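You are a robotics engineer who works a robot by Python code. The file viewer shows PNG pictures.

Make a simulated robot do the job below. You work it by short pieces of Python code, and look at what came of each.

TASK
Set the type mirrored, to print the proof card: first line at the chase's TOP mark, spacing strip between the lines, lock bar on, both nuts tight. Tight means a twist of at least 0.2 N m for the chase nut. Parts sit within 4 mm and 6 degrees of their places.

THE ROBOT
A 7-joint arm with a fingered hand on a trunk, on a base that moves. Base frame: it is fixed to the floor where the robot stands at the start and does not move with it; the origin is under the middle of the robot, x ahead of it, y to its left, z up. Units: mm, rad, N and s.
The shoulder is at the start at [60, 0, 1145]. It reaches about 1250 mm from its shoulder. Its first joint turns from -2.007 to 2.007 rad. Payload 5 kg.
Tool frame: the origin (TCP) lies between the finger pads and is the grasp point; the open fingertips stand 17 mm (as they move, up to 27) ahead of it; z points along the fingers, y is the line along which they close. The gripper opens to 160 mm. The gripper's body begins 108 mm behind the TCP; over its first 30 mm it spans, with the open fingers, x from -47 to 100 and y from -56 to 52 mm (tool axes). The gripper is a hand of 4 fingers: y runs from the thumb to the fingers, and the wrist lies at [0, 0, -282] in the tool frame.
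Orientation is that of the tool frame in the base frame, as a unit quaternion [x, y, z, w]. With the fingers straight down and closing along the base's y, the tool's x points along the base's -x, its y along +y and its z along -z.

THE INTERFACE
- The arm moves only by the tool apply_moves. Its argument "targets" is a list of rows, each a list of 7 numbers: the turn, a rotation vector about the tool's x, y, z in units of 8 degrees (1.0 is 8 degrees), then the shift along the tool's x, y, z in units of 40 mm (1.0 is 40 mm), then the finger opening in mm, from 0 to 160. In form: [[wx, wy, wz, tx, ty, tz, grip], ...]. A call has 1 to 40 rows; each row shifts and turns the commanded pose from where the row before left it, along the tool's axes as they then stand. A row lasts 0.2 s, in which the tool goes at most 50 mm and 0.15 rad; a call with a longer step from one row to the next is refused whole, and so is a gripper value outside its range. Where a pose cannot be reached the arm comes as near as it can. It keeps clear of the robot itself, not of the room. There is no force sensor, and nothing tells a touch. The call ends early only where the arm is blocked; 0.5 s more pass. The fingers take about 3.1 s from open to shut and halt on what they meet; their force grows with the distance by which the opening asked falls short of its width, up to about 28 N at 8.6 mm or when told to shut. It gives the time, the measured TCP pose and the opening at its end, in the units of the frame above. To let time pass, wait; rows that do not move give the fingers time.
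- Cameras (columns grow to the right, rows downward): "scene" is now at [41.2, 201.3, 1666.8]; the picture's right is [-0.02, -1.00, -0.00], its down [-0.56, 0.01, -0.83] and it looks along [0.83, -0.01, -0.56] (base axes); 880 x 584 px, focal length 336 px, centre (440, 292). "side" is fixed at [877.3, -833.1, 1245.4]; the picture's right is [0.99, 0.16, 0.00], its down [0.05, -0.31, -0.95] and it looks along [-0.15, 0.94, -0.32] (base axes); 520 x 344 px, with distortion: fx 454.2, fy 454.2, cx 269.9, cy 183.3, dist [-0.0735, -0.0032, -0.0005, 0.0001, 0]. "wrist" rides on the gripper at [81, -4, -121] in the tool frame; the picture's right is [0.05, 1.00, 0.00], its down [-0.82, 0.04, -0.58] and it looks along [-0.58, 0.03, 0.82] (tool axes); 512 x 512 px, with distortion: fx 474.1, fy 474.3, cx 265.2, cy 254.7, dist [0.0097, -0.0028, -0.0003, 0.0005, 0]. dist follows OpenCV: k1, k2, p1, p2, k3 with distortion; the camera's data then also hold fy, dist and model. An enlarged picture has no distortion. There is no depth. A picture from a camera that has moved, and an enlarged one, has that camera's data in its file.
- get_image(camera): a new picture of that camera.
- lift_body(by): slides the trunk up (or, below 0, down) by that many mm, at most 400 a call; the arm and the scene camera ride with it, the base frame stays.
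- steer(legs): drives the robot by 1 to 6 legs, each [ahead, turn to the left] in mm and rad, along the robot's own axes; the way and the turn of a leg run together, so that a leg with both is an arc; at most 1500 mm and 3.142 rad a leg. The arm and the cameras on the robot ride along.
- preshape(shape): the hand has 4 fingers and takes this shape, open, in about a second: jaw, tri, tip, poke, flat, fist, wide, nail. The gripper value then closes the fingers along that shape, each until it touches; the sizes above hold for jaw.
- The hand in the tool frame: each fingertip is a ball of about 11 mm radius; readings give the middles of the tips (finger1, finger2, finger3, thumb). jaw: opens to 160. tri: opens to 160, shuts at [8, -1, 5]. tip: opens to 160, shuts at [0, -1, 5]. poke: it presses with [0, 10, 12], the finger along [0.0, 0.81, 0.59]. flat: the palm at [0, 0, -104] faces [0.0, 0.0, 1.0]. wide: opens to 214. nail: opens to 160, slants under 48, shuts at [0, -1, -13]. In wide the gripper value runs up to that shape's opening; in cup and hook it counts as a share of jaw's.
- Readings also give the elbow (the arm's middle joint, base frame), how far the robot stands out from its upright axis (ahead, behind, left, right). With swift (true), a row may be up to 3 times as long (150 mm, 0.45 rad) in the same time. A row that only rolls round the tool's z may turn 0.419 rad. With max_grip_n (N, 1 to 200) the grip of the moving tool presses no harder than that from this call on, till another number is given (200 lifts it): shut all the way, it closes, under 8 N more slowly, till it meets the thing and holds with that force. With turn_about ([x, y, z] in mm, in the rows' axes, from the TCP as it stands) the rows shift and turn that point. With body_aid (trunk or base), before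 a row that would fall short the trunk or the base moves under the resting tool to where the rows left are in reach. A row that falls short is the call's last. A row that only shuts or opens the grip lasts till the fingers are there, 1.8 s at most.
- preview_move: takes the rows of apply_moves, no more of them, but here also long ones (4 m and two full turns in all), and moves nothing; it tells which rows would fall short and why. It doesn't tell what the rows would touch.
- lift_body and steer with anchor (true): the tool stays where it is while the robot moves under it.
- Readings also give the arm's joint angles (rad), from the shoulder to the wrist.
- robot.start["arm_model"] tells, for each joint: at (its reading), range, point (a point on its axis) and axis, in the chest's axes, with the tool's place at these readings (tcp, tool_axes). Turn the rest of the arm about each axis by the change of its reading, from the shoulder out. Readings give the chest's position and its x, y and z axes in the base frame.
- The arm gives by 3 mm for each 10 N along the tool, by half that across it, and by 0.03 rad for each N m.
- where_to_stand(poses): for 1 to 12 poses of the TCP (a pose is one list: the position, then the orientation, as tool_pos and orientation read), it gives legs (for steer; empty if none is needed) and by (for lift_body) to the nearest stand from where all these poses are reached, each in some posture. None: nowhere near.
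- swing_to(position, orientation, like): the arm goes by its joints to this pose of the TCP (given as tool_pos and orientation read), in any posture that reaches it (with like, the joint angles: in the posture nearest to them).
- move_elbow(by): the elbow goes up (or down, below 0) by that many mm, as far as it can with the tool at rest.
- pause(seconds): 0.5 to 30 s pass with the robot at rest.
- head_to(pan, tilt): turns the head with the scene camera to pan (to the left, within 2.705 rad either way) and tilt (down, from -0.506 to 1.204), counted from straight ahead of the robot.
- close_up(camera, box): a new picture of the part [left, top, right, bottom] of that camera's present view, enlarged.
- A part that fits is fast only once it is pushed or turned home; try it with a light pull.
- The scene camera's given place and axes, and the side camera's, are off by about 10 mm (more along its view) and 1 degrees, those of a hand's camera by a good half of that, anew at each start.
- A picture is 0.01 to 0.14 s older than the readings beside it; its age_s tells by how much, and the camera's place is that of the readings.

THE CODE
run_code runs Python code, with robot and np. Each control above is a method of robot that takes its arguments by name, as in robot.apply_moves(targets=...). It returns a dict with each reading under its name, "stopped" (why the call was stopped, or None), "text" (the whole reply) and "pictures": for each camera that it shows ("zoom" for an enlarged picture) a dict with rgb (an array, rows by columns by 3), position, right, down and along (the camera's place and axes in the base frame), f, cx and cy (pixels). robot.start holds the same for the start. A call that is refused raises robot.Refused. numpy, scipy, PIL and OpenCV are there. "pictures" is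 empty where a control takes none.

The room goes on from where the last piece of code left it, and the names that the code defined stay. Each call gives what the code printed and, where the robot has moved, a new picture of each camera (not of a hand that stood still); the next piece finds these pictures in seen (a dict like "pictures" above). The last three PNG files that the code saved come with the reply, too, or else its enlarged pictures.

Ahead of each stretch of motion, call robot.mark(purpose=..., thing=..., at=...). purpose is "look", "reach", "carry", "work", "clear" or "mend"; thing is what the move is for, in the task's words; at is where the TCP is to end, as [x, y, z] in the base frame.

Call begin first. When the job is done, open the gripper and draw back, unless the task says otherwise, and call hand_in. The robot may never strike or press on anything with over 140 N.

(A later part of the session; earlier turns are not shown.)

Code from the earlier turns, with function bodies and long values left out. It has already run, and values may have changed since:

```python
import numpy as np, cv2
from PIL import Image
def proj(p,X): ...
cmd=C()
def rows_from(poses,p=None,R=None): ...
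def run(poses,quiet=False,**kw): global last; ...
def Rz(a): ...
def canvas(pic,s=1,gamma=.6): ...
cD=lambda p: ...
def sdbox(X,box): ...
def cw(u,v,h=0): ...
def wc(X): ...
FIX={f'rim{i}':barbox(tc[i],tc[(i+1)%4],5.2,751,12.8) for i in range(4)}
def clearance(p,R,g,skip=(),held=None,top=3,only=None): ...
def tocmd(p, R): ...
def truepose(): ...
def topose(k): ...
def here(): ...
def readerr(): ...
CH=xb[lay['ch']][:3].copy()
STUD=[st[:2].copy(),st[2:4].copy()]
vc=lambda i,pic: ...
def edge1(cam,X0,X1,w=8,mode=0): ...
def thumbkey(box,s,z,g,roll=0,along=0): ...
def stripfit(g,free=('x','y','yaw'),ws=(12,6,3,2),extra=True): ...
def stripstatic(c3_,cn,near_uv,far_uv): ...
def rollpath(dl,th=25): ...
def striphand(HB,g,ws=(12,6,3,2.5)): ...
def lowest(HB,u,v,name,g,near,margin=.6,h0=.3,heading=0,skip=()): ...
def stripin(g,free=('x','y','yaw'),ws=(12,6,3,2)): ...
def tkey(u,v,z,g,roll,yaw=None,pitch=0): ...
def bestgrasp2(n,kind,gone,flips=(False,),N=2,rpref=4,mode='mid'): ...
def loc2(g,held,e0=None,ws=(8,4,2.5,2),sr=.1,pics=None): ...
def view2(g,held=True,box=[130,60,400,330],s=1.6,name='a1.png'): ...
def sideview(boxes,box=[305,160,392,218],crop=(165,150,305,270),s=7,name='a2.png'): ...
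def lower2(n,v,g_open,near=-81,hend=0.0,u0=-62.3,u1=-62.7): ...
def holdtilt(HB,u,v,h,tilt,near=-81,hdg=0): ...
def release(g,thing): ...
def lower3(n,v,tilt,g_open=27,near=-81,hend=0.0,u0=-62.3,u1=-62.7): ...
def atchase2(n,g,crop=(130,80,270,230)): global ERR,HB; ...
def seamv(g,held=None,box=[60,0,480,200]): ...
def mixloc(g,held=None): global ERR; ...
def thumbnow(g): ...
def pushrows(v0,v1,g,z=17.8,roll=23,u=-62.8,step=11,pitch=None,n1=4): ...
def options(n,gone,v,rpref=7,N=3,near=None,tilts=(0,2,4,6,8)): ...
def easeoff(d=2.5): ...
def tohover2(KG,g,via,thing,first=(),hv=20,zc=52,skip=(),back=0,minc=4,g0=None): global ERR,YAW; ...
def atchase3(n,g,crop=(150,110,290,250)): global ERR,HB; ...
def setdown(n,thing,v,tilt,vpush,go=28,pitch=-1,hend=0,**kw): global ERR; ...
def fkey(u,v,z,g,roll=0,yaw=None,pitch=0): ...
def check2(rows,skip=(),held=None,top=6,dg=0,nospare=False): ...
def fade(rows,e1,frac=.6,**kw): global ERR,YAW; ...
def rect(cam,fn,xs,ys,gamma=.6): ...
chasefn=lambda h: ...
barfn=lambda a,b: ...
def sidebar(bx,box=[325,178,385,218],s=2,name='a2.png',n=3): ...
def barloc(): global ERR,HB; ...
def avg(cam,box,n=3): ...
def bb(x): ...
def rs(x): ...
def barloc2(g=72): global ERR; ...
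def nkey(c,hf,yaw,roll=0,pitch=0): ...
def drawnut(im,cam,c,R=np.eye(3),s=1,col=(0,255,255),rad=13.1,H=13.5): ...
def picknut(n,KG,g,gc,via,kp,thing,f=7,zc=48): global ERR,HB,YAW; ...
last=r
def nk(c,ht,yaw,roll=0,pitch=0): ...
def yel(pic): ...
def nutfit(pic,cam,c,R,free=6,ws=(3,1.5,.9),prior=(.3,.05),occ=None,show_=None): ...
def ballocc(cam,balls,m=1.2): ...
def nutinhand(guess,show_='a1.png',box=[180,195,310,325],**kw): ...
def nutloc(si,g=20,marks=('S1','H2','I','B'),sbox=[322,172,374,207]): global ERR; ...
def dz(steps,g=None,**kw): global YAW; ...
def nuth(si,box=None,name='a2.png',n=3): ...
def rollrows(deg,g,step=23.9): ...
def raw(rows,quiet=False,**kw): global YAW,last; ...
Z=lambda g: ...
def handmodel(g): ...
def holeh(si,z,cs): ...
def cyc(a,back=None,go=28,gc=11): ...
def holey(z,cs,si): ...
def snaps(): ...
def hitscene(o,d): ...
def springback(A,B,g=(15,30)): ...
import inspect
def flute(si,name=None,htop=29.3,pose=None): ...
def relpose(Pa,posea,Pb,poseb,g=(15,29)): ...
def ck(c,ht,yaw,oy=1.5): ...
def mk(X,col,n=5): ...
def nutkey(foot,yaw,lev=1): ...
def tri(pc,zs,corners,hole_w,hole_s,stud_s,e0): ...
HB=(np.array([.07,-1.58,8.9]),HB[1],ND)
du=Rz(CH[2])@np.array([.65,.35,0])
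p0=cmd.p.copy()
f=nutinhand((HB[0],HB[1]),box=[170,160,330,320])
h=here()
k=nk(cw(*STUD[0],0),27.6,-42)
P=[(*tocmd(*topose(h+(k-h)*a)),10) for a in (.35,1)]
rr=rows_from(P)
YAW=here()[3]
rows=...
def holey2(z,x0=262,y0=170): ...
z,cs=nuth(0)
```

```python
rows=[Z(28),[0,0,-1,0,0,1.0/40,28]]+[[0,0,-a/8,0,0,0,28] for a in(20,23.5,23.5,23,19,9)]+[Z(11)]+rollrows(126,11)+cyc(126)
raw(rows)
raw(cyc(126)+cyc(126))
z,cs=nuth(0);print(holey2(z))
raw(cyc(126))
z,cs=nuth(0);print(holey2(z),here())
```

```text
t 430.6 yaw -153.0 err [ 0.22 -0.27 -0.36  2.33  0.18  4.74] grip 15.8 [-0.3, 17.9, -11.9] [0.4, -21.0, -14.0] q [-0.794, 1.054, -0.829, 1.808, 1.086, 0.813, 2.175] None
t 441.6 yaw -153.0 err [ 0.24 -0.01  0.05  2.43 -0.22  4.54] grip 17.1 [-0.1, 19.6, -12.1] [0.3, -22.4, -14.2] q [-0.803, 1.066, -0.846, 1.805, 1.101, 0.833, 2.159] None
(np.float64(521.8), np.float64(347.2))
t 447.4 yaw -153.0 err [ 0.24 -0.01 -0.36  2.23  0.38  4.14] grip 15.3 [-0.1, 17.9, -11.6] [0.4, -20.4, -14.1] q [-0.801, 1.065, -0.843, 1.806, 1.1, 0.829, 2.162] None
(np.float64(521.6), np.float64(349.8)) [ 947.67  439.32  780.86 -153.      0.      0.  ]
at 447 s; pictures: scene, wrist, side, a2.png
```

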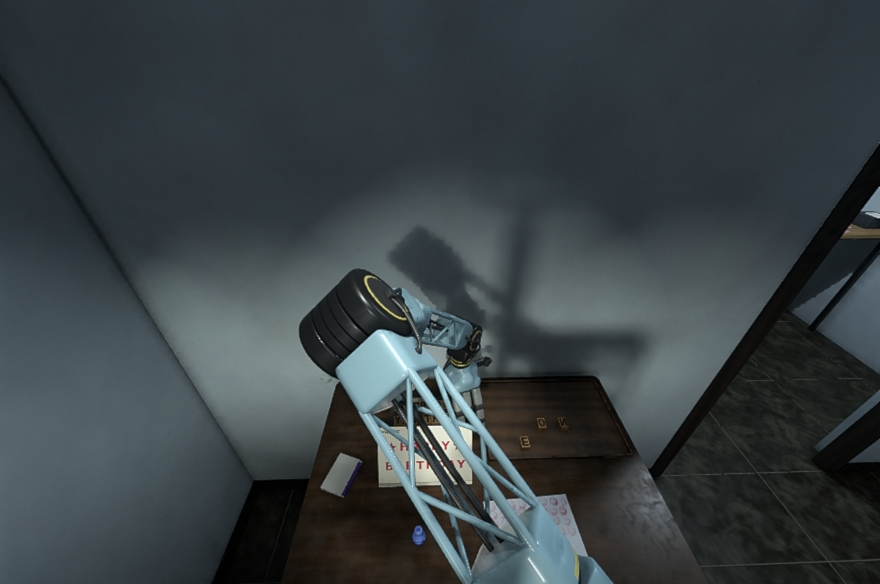

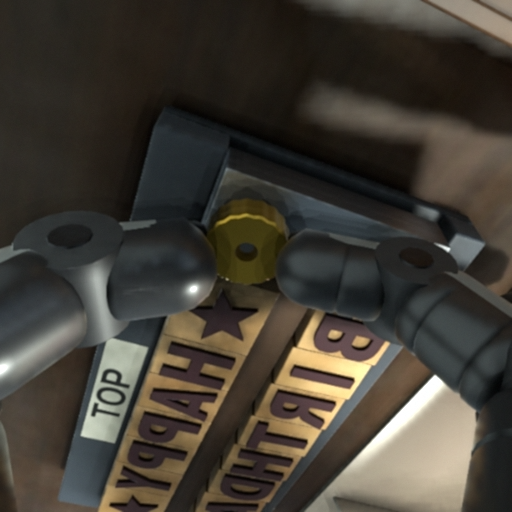

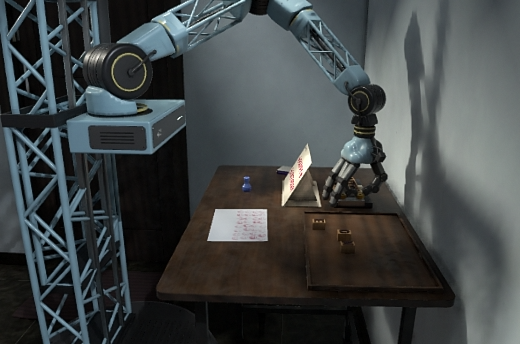

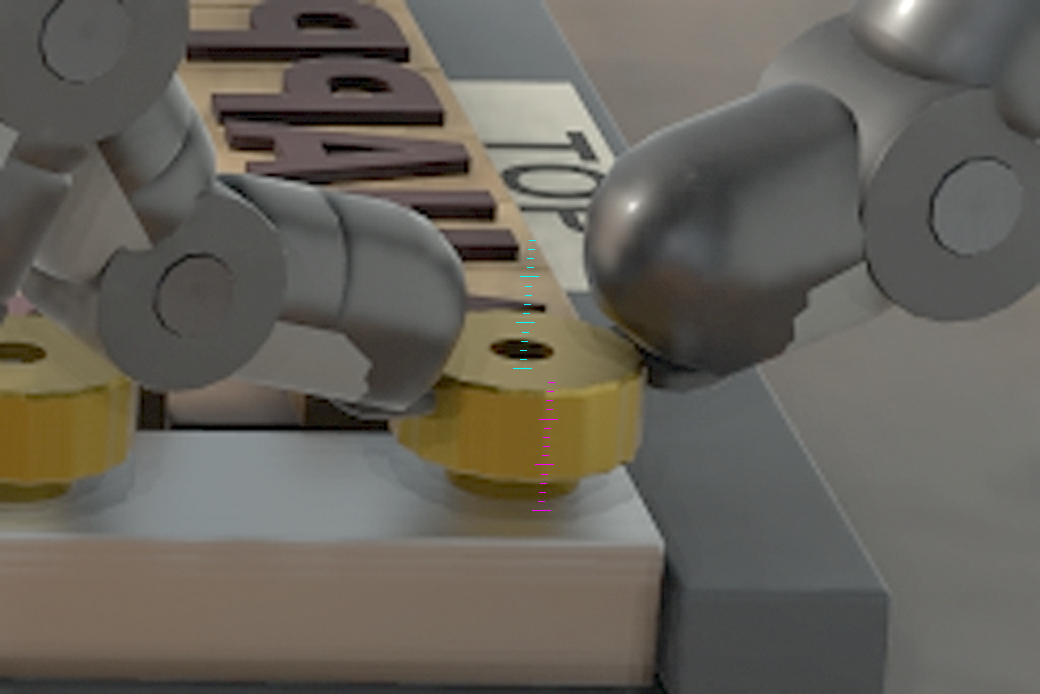

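```python
print(flute(0,htop=30))
raw(cyc(126))
z,cs=nuth(0,n=4);print(holey2(z),flute(0,htop=29.7))
raw(cyc(126,gc=9),max_grip_n=12)
z,cs=nuth(0,n=4);print(holey2(z),flute(0,'a1.png'))
```

```text
([np.float64(0.4), np.float64(6.0), np.float64(19.8), np.float64(3.6)], array([ 1.19, -0.63]))
t 453.1 yaw -153.0 err [ 0.14  0.05 -0.21  1.53  0.68  3.84] grip 15.8 [0.7, 19.5, -12.7] [0.4, -20.4, -14.1] q [-0.806, 1.07, -0.85, 1.805, 1.108, 0.833, 2.161] None
(np.float64(521.6), np.float64(353.2)) ([np.float64(11.4), np.float64(5.9), np.float64(10.5), np.float64(4.3)], array([ 1.07, -1.78]))
t 458.8 yaw -153.0 err [ 0.12 -0.21 -0.62  2.43 -0.12  3.34] grip 15.7 [0.0, 18.9, -10.7] [0.4, -20.4, -14.1] q [-0.812, 1.077, -0.857, 1.805, 1.117, 0.836, 2.161] None
(np.float64(521.4), np.float64(356.6)) ([np.float64(6.7), np.float64(6.2), np.float64(6.3), np.float64(5.2)], array([ 0.68, -0.31]))
at 459 s; pictures: scene, wrist, side, a2.png, a1.png
```

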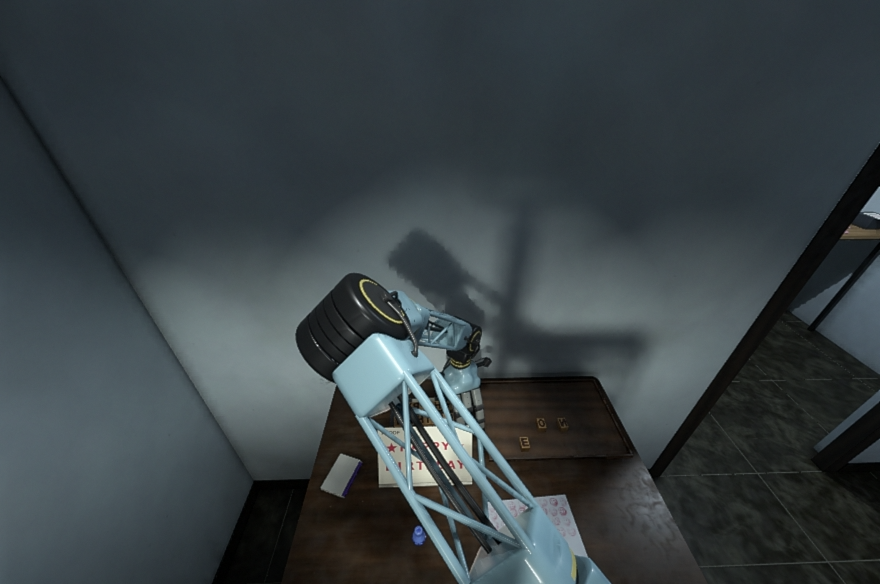

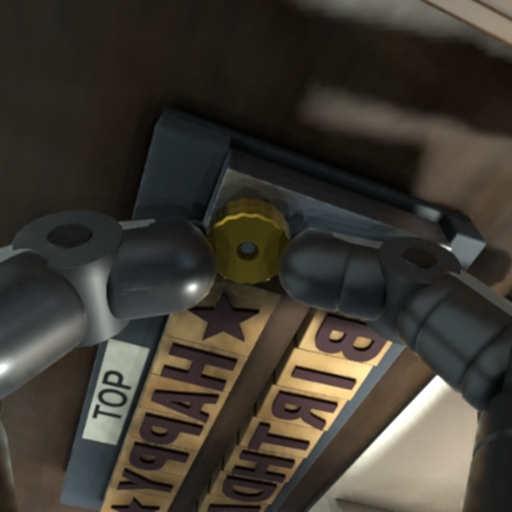

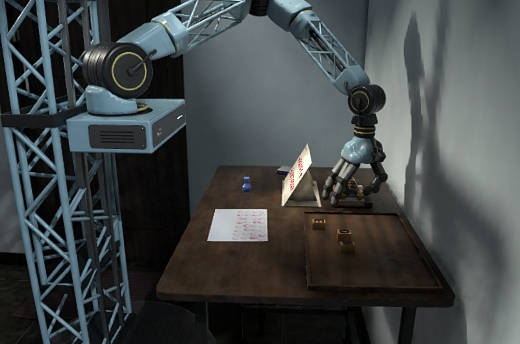

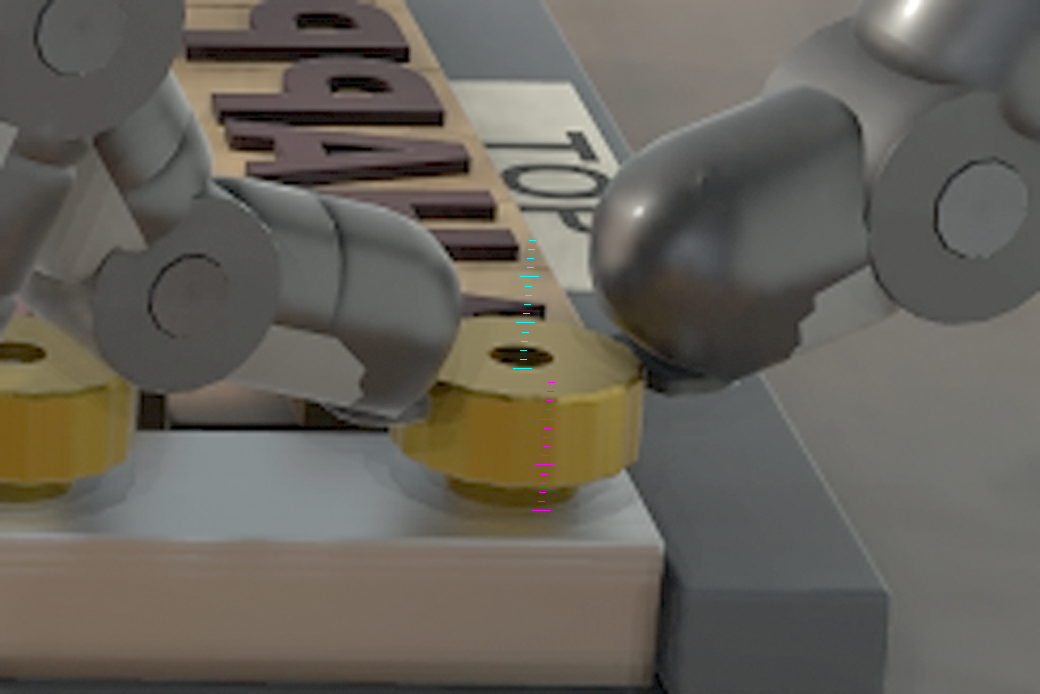

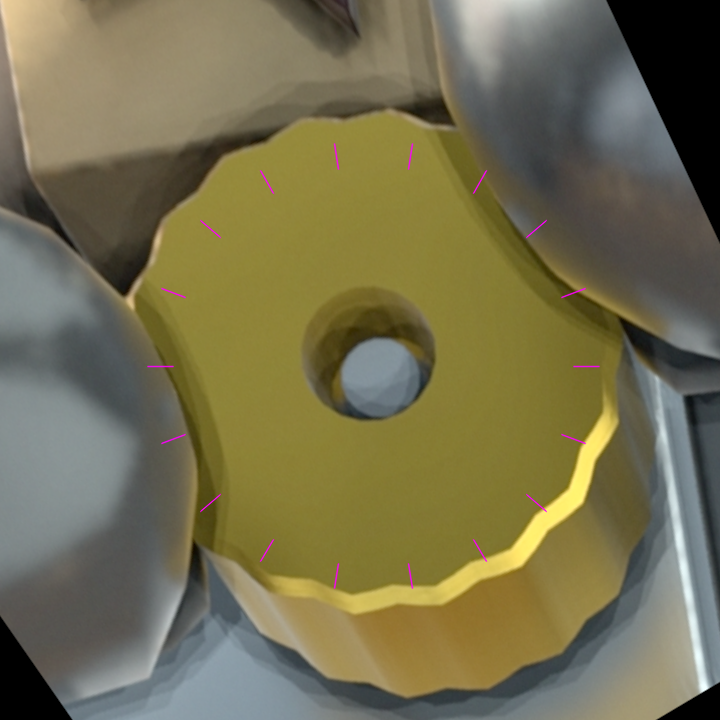

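```python
for yaw in (-62,-66,-70,-80,-94,-98):
    p,R=topose(nk(cw(*STUD[0],0),23.8,yaw));print(yaw,clearance(p,R,16,['tray','stud1'],top=2))
rows=[Z(28)]+[[0,0,-a/8,0,0,0,28] for a in(13,23,23,19)]+[[0,0,-7/8,0,0,1.5/40,28],Z(2)]
raw(rows,max_grip_n=22)
Wa=[robot.get_image(camera='wrist')['pictures']['wrist'] for _ in range(3)];Pa=truepose();print(flute(0))
raw([[0,0,a/8,0,0,0,2] for a in (4,6,4)])
Wb=[robot.get_image(camera='wrist')['pictures']['wrist'] for _ in range(3)];Pb=truepose();print(flute(0,'a1.png'))
def mean_(W): q=dict(W[0]);q['rgb']=np.mean([w['rgb'] for w in W],0).astype(np.uint8);return q
src=inspect.getsource(relpose).replace("&(np.linalg.norm(X[:,:2]-cw(*STUD[1],0)[:2],axis=1)>17)","&(np.linalg.norm(X[:,:2]-cw(*STUD[1],0)[:2],axis=1)>22)&(np.linalg.norm(X[:,:2]-cw(*STUD[0],0)[:2],axis=1)>22)");exec(src)
print('lag',relpose(mean_(Wa),Pa,mean_(Wb),Pb,(16,16)))
```

```text
-62 [(1.3, 'spare', 'rim2'), (3.0, 'thumb', 'S1')]
-66 [(1.4, 'spare', 'rim2'), (3.0, 'thumb', 'S1')]
-70 [(2.4, 'spare', 'rim2'), (3.0, 'thumb', 'S1')]
-80 [(3.0, 'thumb', 'S1'), (6.7, 'spare', 'rim2')]
-94 [(3.0, 'thumb', 'S1'), (3.1, 'spare', 'rim2')]
-98 [(1.7, 'spare', 'rim2'), (3.0, 'thumb', 'S1')]
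t 462.8 yaw -68.0 err [-0.09 -0.17 -0.23  2.94  0.18  3.64] grip 18.9 [-0.4, 20.2, -12.2] [0.4, -20.4, -14.1] q [-0.597, 0.925, -0.534, 1.803, 0.761, 0.632, 0.899] None
([np.float64(5.5), np.float64(7.3), np.float64(15.7), np.float64(2.3)], array([ 0.41, -0.54]))
t 463.9 yaw -82.0 err [ 0.13 -0.14 -0.11  2.94  0.58  4.04] grip 18.0 [-0.4, 20.2, -12.2] [0.4, -20.4, -14.1] q [-0.63, 0.941, -0.583, 1.803, 0.817, 0.658, 1.103] None
([np.float64(14.5), np.float64(4.7), np.float64(7.7), np.float64(0.9)], array([ 0.48, -0.65]))
lag (array([ 0.03, -0.04, -0.18,  0.14, -0.13,  0.67]), (18, 0.4))
at 464 s; pictures: scene, wrist, side, a1.png
```

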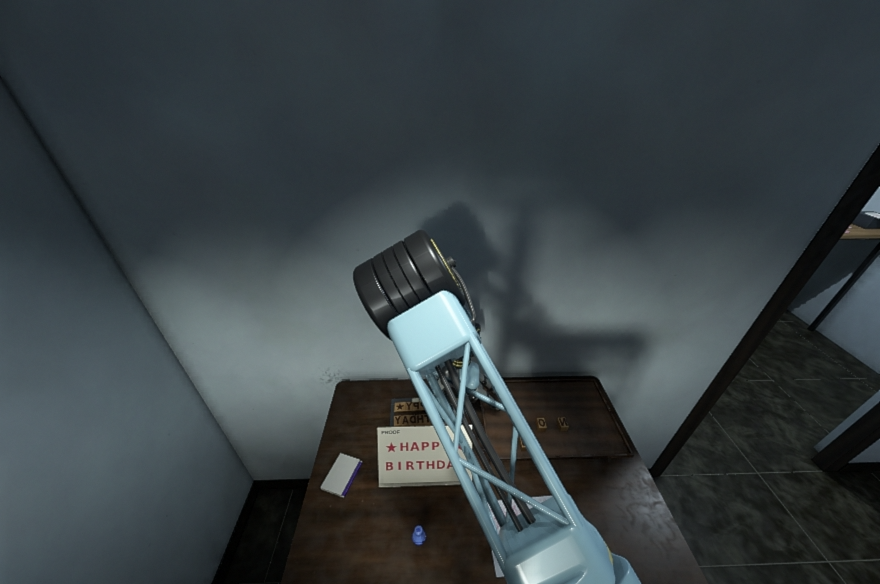

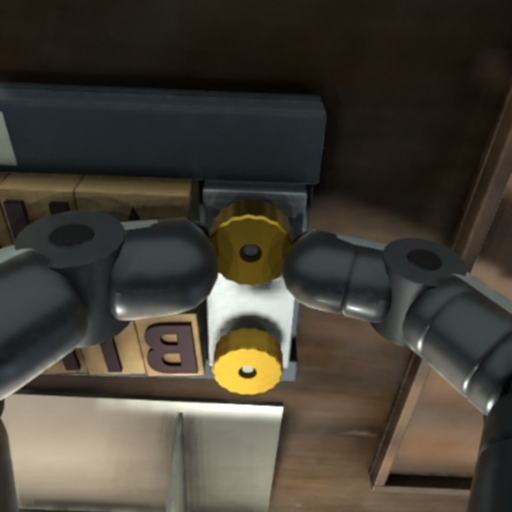

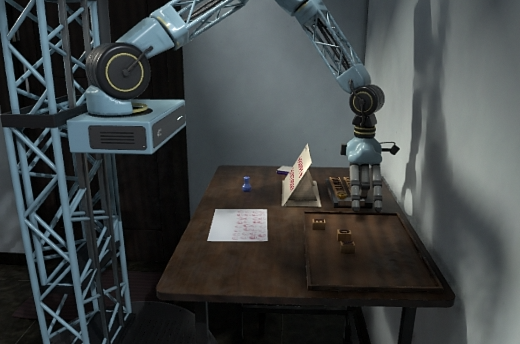

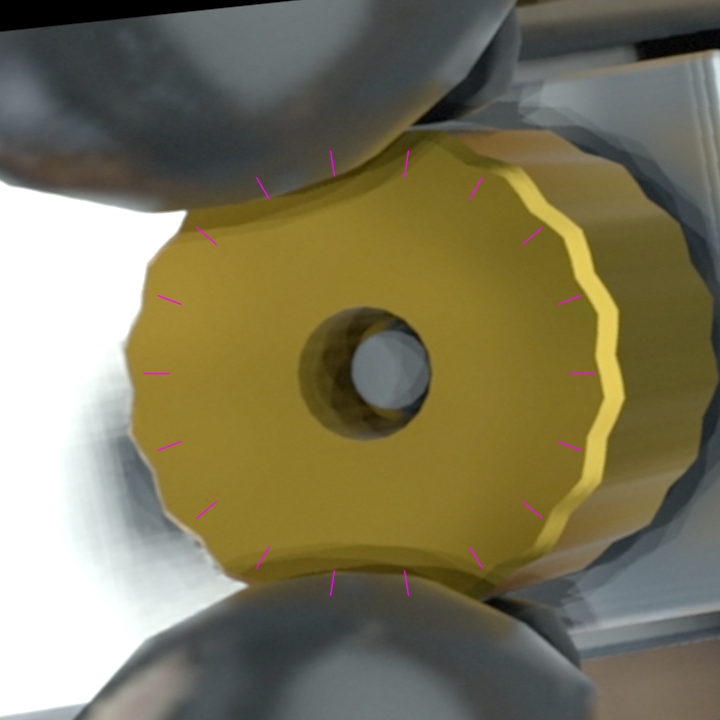

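```python
raw([[0,0,a/8,0,0,0,0] for a in (4,5,4)],max_grip_n=28)
Wc=[robot.get_image(camera='wrist')['pictures']['wrist'] for _ in range(3)];Pc=truepose();print(flute(0,'a1.png'))
print('lag',relpose(mean_(Wb),Pb,mean_(Wc),Pc,(16,16)))
A=snaps();print(last['fingertips'])
```

```text
t 465.0 yaw -95.0 err [ 0.25 -0.16 -0.18  3.04  0.58  4.34] grip 16.9 [-0.4, 20.2, -12.2] [0.4, -20.4, -14.1] q [-0.658, 0.956, -0.623, 1.805, 0.869, 0.679, 1.295] None
([np.float64(1.7), np.float64(4.1), np.float64(18.3), np.float64(1.4)], array([ 0.55, -0.75]))
lag (array([ 0.33, -0.04, -0.15,  0.24, -0.24,  0.41]), (19, 0.25))
[[30.4, 105.5, -1.2], [-0.4, 20.2, -12.2], [-29.1, 107.5, -2.1], [0.4, -20.4, -14.1]]
at 465 s; pictures: scene, wrist, side, a1.png
```

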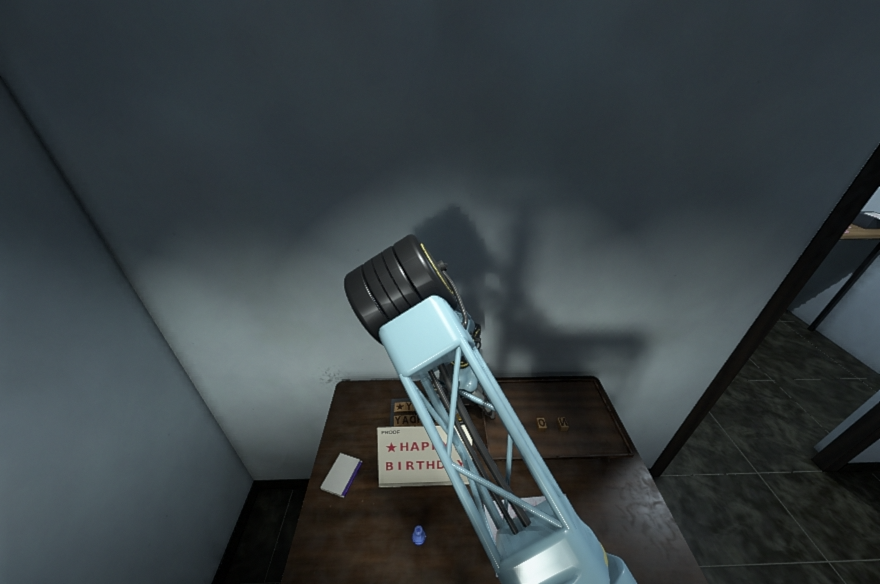

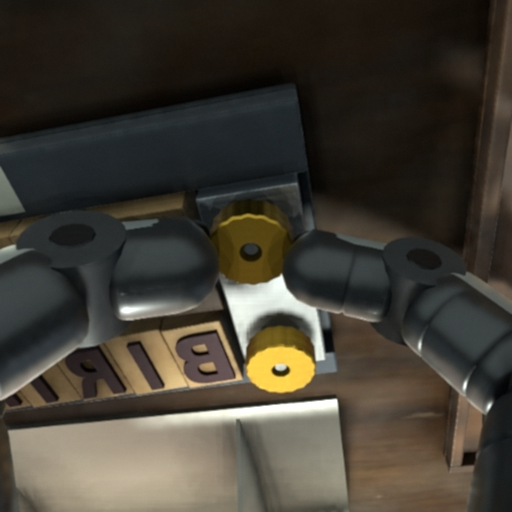

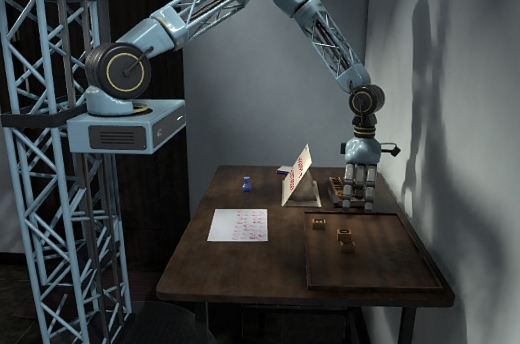

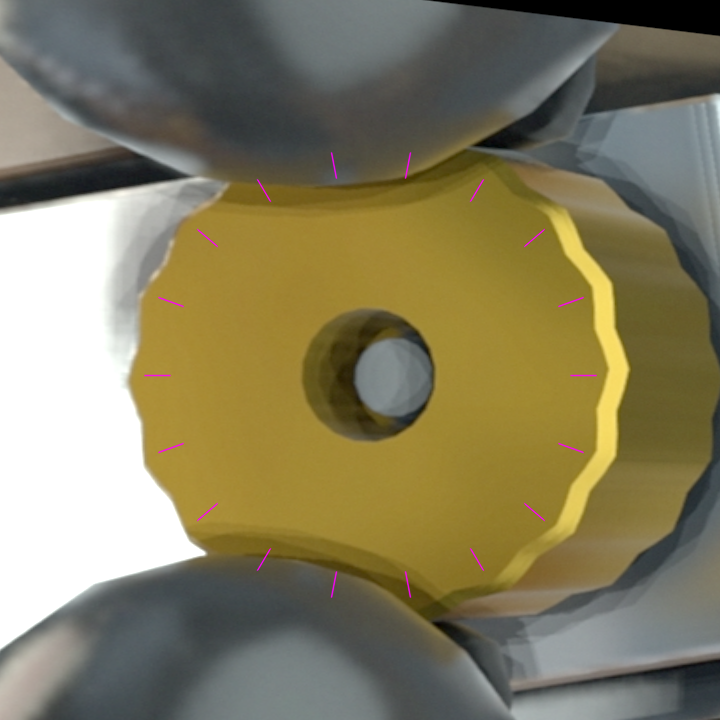

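```python
z=avg('side',[300,202,340,228.5],6);cs=cD(z);im=canvas(z,2,.5)
G=z['rgb'].astype(float).mean(2)
for x0 in (120,300,480):
    pr=G[:,x0-15:x0+15].mean(1);d=np.gradient(cv2.GaussianBlur(pr[:,None],(0,0),1)[:,0]);ii=[i for i in range(100,220) if abs(d[i])>1.0 and abs(d[i])>=np.abs(d[i-3:i+4]).max()]
    print(x0,[(i,round(d[i],1)) for i in ii])
X=np.array([840,345,754.34]);print(proj(cs,X),proj(cs,X+[0,0,10]),proj(cs,X+[0,10,0]))
Image.fromarray(im).save('a2.png')
z2,cs2=nuth(0,name='a3.png')
```

```text
120 [(111, np.float64(6.6)), (123, np.float64(-14.5)), (144, np.float64(-1.3)), (156, np.float64(6.5))]
300 [(115, np.float64(3.5)), (127, np.float64(-12.3)), (149, np.float64(-1.5)), (158, np.float64(7.6))]
480 [(120, np.float64(3.3)), (131, np.float64(-10.9)), (152, np.float64(-1.1)), (165, np.float64(5.8))]
[[271.55 154.65]] [[273.68 111.67]] [[274.31 137.44]]
at 465 s; pictures: a2.png, a3.png
```

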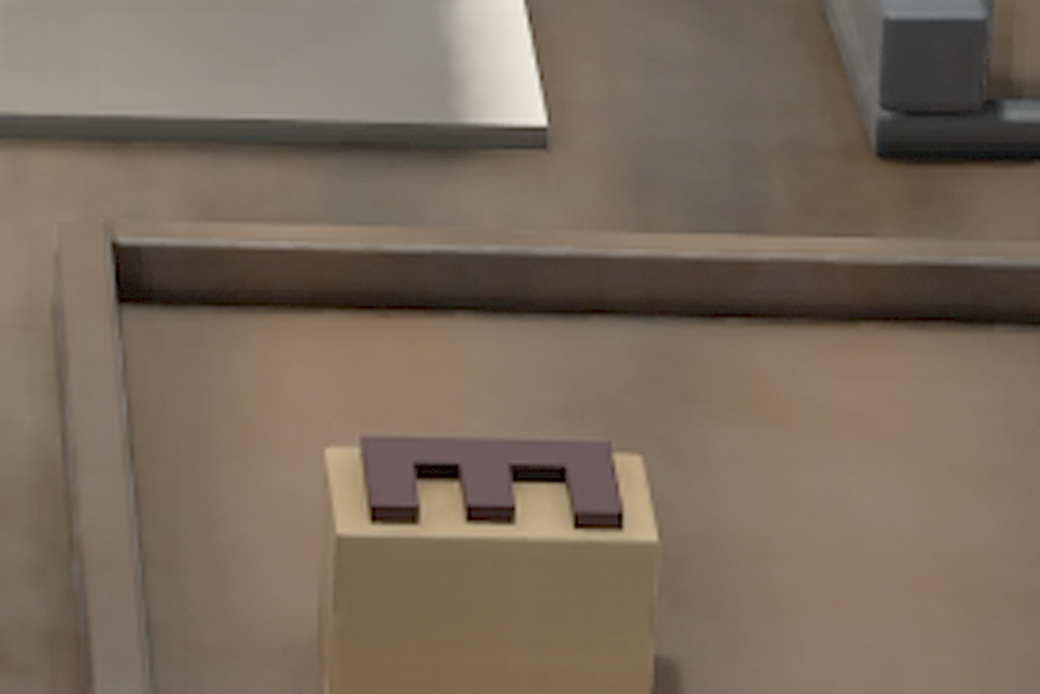

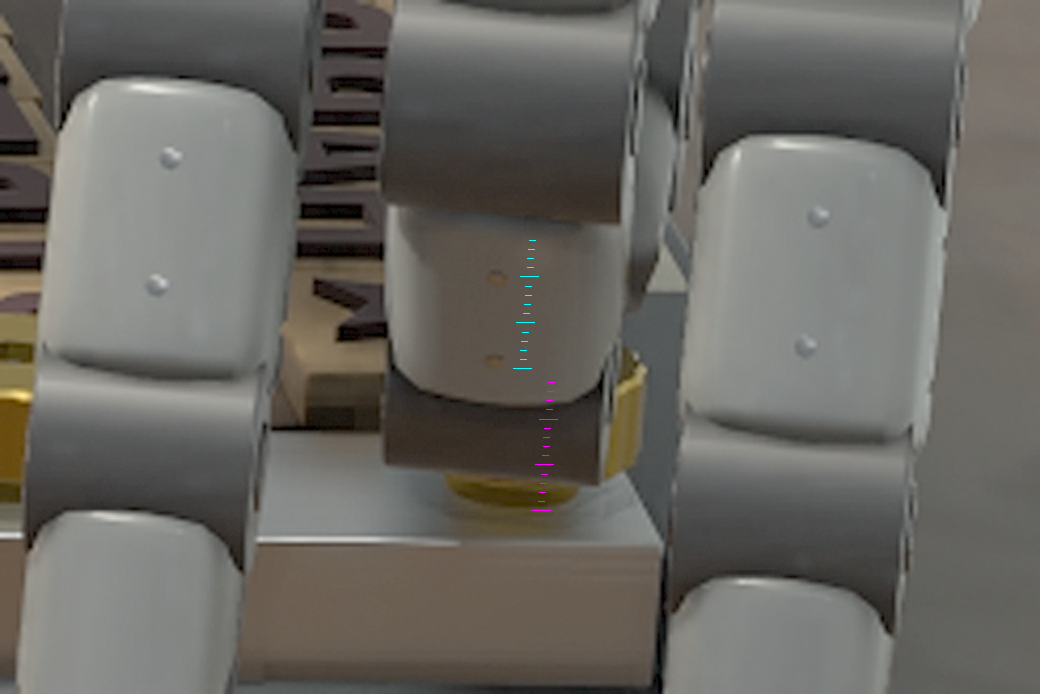

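```python
def phase(si):
    o=flute(si)[0];return o[0]
def step(a,si,g=0):
    Wa=mean_([robot.get_image(camera='wrist')['pictures']['wrist'] for _ in range(3)]);Pa=truepose();f0=phase(si)
    raw([[0,0,a*w/8,0,0,0,g] for w in (.3,.4,.3)])
    Wb=mean_([robot.get_image(camera='wrist')['pictures']['wrist'] for _ in range(3)]);f1=phase(si)
    x,q=relpose(Wa,Pa,Wb,truepose(),(16,16));slip=(f1-f0+a+4)%20-4
    print('lag',x,q,'slip',round(slip,1),last['fingertips']);return x[2],slip
for i in range(3):
    lag,slip=step(11,0)
    if lag>.25 or slip>3: break
A=snaps();z,cs=nuth(0)
```

```text
t 466.1 yaw -106.0 err [ 0.36 -0.2  -0.01  3.14  0.68  4.34] grip 16.6 [-0.4, 20.2, -12.2] [0.4, -19.6, -14.1] q [-0.679, 0.969, -0.654, 1.806, 0.909, 0.696, 1.454] None
lag [ 0.01 -0.01  0.45 -0.34  0.36 -0.5 ] (28, 0.23) slip 0.0 [[30.4, 98.6, 2.2], [-0.4, 20.2, -12.2], [-29.5, 98.2, 2.3], [0.4, -19.6, -14.1]]
at 466 s; pictures: scene, wrist, side, a2.png
```

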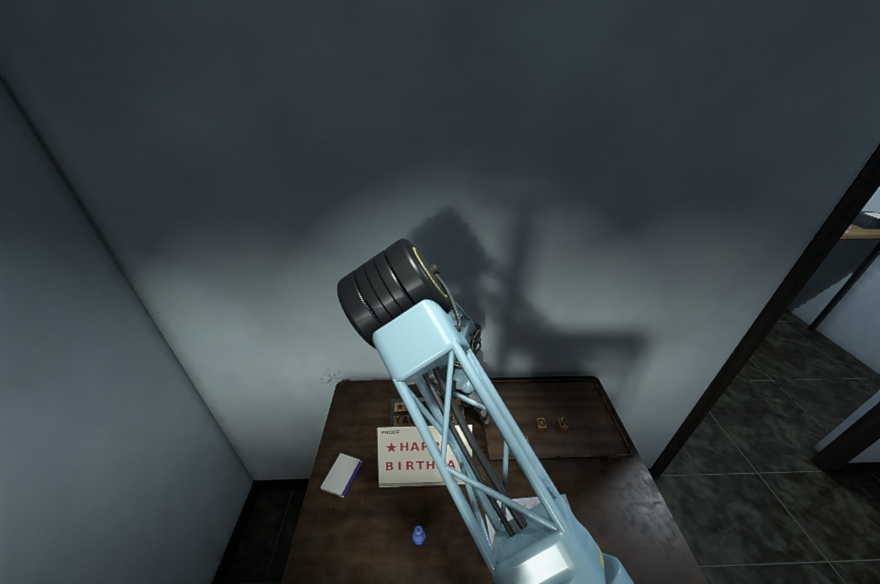

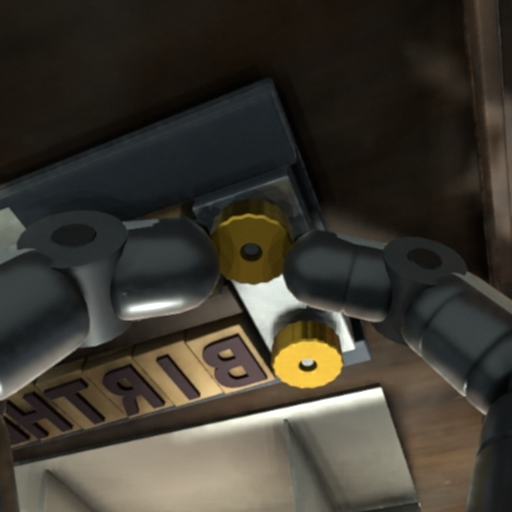

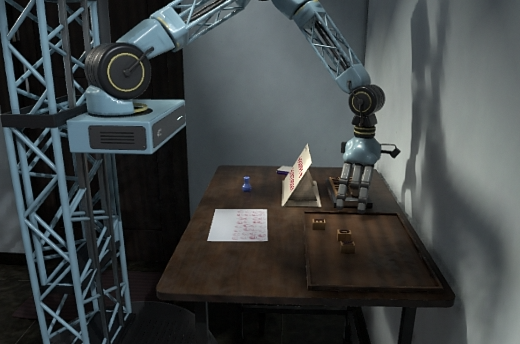

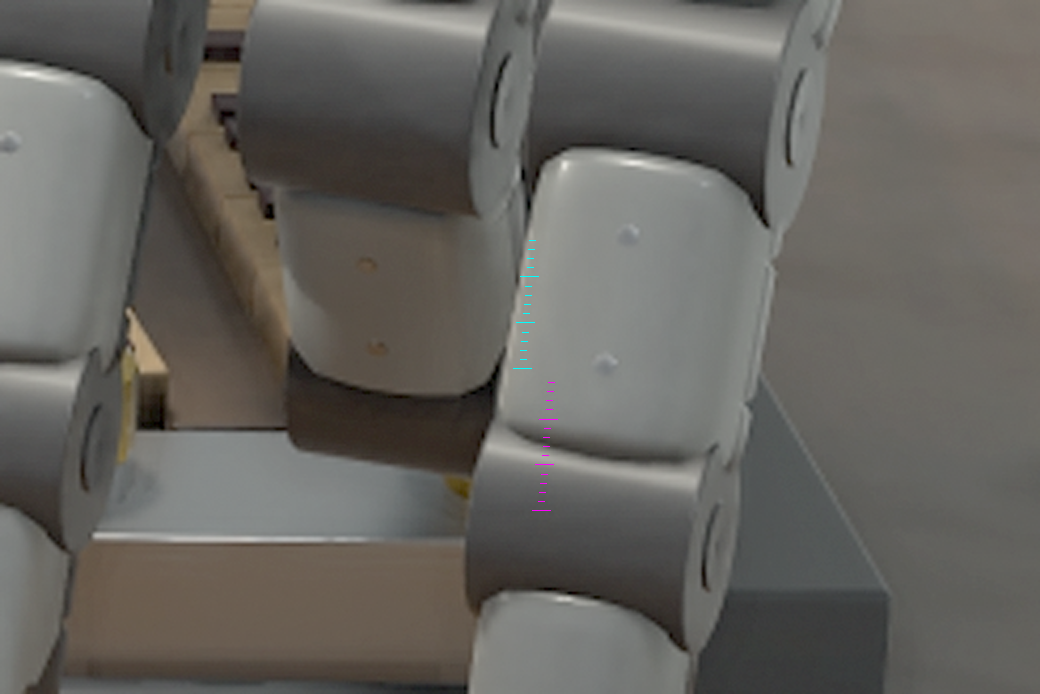

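```python
z=avg('side',[340,198,380,224.5],4);cs=cD(z);im=canvas(z,2,.5);p,R=truepose()
for f in last['fingertips']: 
    X=p+R@np.array(f);print(X.round(1),'over rim',sdbox(X[None],FIX['rim2']).round(1))
Image.fromarray(im).save('a2.png')
```

```text
[949.7 336.2 777.2] over rim [26.4]
[941.7 420.  791.6] over rim [63.4]
[892.2 353.1 777.1] over rim [14.]
[953.5 458.1 793.5] over rim [97.8]
at 466 s; pictures: a2.png
```

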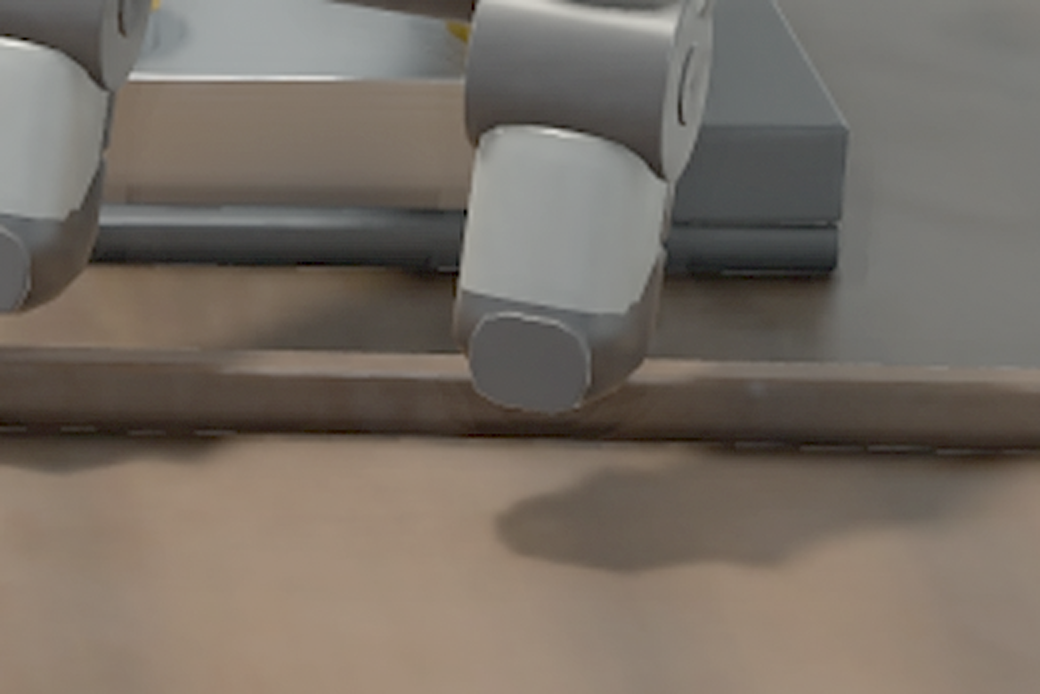

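```python
lag,slip=step(8,0)
A=snaps();print(flute(0,'a1.png'))
```

```text
t 467.1 yaw -114.0 err [ 0.16 -0.06 -0.15  3.24  1.28  4.84] grip 15.3 [-0.4, 20.2, -12.2] [0.2, -20.8, -14.3] q [-0.71, 0.991, -0.702, 1.803, 0.951, 0.728, 1.571] None
lag [-0.13  0.17 -0.22 -0.17 -0.3   0.28] (44, 0.16) slip 0.3 [[30.0, 94.3, 3.3], [-0.4, 20.2, -12.2], [-29.7, 95.2, 5.2], [0.2, -20.8, -14.3]]
([np.float64(3.0), np.float64(5.0), np.float64(13.7), np.float64(2.7)], array([ 0.67, -0.91]))
at 467 s; pictures: scene, wrist, side, a1.png
```

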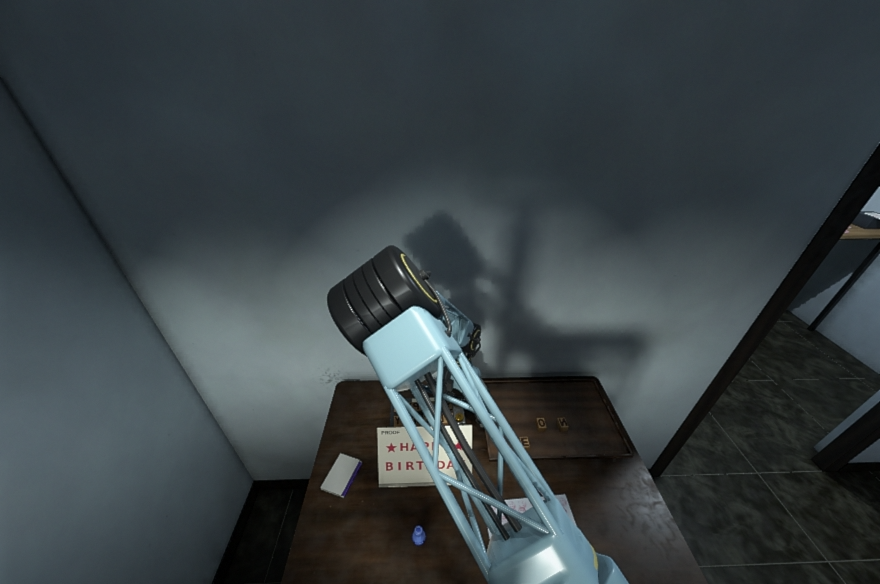

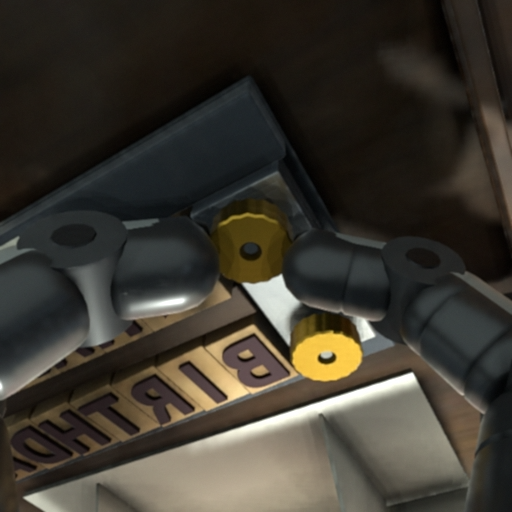

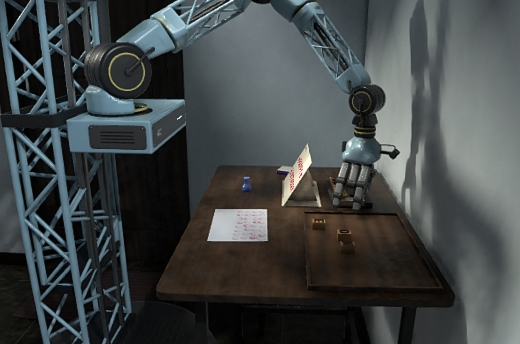

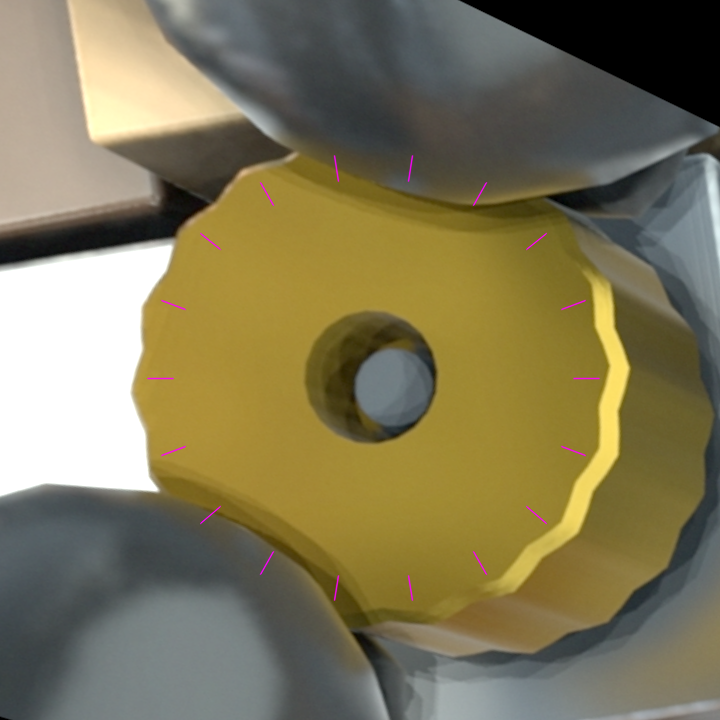

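```python
for i in range(3):
    lag,slip=step(13,0)
    if readerr()[2]>.22 or slip>3: break
A=snaps();z,cs=nuth(0,n=4);print(holey2(z))
```

```text
t 468.1 yaw -127.0 err [ 0.31 -0.37 -0.11  3.24  1.18  4.74] grip 15.3 [-0.4, 20.2, -12.2] [0.2, -20.8, -14.3] q [-0.733, 1.007, -0.735, 1.806, 0.997, 0.745, 1.77] None
lag [ 0.09 -0.4   0.01  0.26 -0.16  0.25] (58, 0.12) slip 0.0 [[30.0, 94.3, 3.3], [-0.4, 20.2, -12.2], [-29.7, 95.2, 5.2], [0.2, -20.8, -14.3]]
t 469.2 yaw -140.0 err [ 0.17 -0.09  0.08  3.34  1.08  4.74] grip 15.3 [-0.4, 20.2, -12.2] [0.2, -20.8, -14.3] q [-0.756, 1.026, -0.77, 1.803, 1.028, 0.773, 1.974] None
lag [-0.05  0.05  0.09 -0.19 -0.1  -0.12] (79, 0.25) slip 0.1 [[30.0, 94.3, 3.3], [-0.4, 20.2, -12.2], [-29.7, 95.2, 5.2], [0.2, -20.8, -14.3]]
t 470.1 yaw -153.0 err [ 0.22 -0.27 -0.11  3.24  0.98  4.84] grip 15.1 [0.0, 18.8, -11.8] [-0.3, -21.3, -12.7] q [-0.777, 1.042, -0.803, 1.805, 1.063, 0.796, 2.182] None
lag [ 0.05  0.   -0.1   0.04 -0.56  0.6 ] (85, 0.19) slip 0.5 [[30.0, 94.3, 3.3], [0.0, 18.8, -11.8], [-29.7, 95.2, 5.2], [-0.3, -21.3, -12.7]]
(np.float64(520.9), np.float64(357.7))
at 470 s; pictures: scene, wrist, side, a2.png
```

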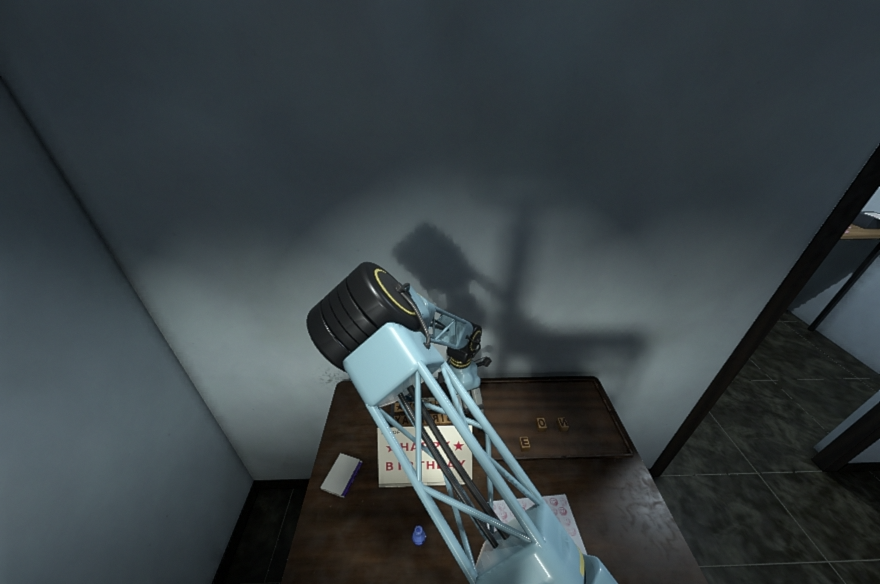

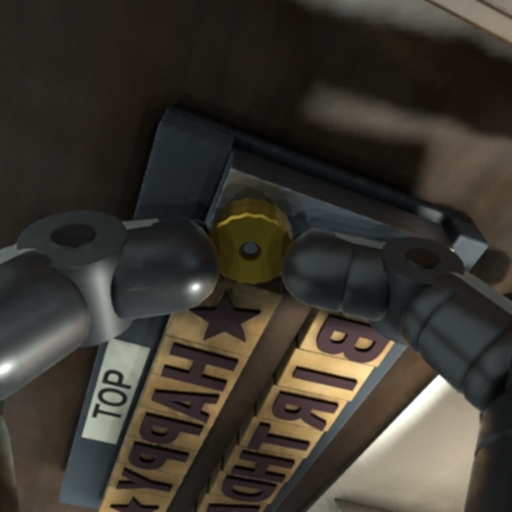

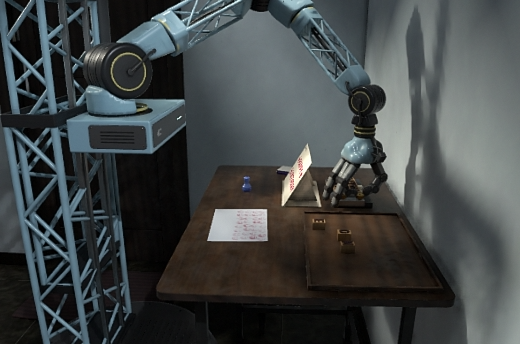

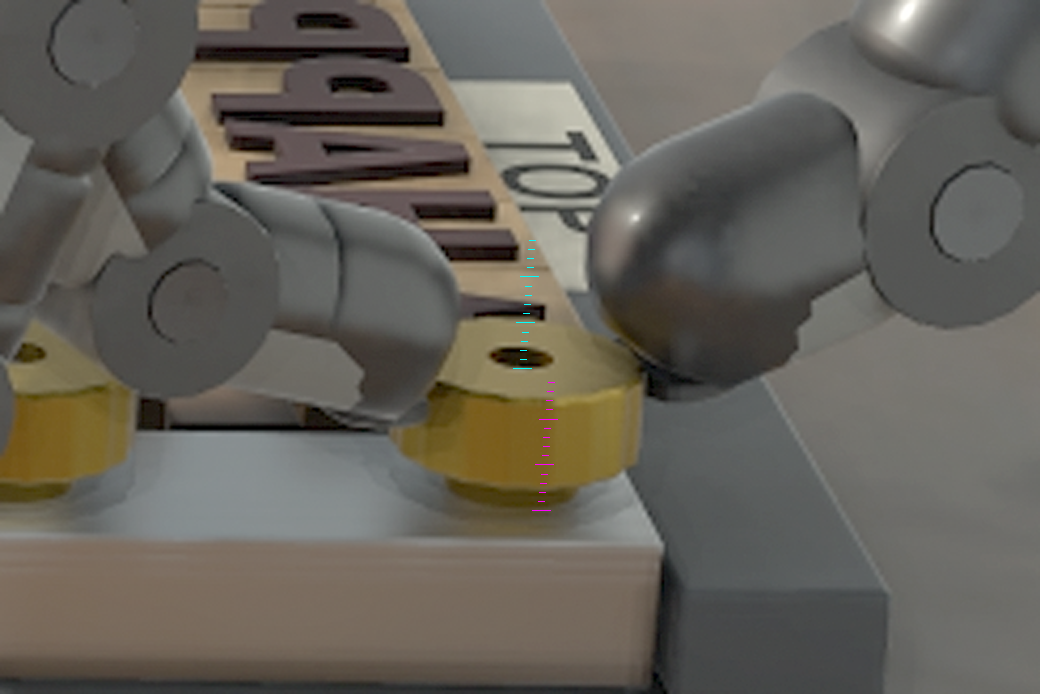

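```python
raw([Z(28)],quiet=True);B=snaps();print('spring-back',springback(A,B,(15,29)));f0=phase(0)
raw(rollrows(-126,28)+[Z(0)]+[[0,0,a/8,0,0,0,0] for a in (8,14,14,11,7,4,2)],max_grip_n=28)
f1=phase(0);print(f0,f1,'slip mod 20',round((f1-f0+60+4)%20-4,1),last['fingertips'])
```

```text
spring-back (array([-0.03,  0.05, -0.23, -0.77, -0.73, -1.52]), (220, 0.132))
t 475.9 yaw -87.0 err [ 0.13 -0.15 -0.16  3.54 -0.42  4.34] grip 15.3 [-0.2, 18.0, -12.3] [0.7, -20.6, -13.6] q [-0.646, 0.953, -0.609, 1.801, 0.852, 0.672, 1.166] None
5.8 2.3 slip mod 20 -3.5 [[30.7, 110.1, -3.8], [-0.2, 18.0, -12.3], [-30.3, 109.7, -3.3], [0.7, -20.6, -13.6]]
at 476 s; pictures: scene, wrist, side, 1321_zoom.png, 1323_zoom.png, 1324_zoom.png
```

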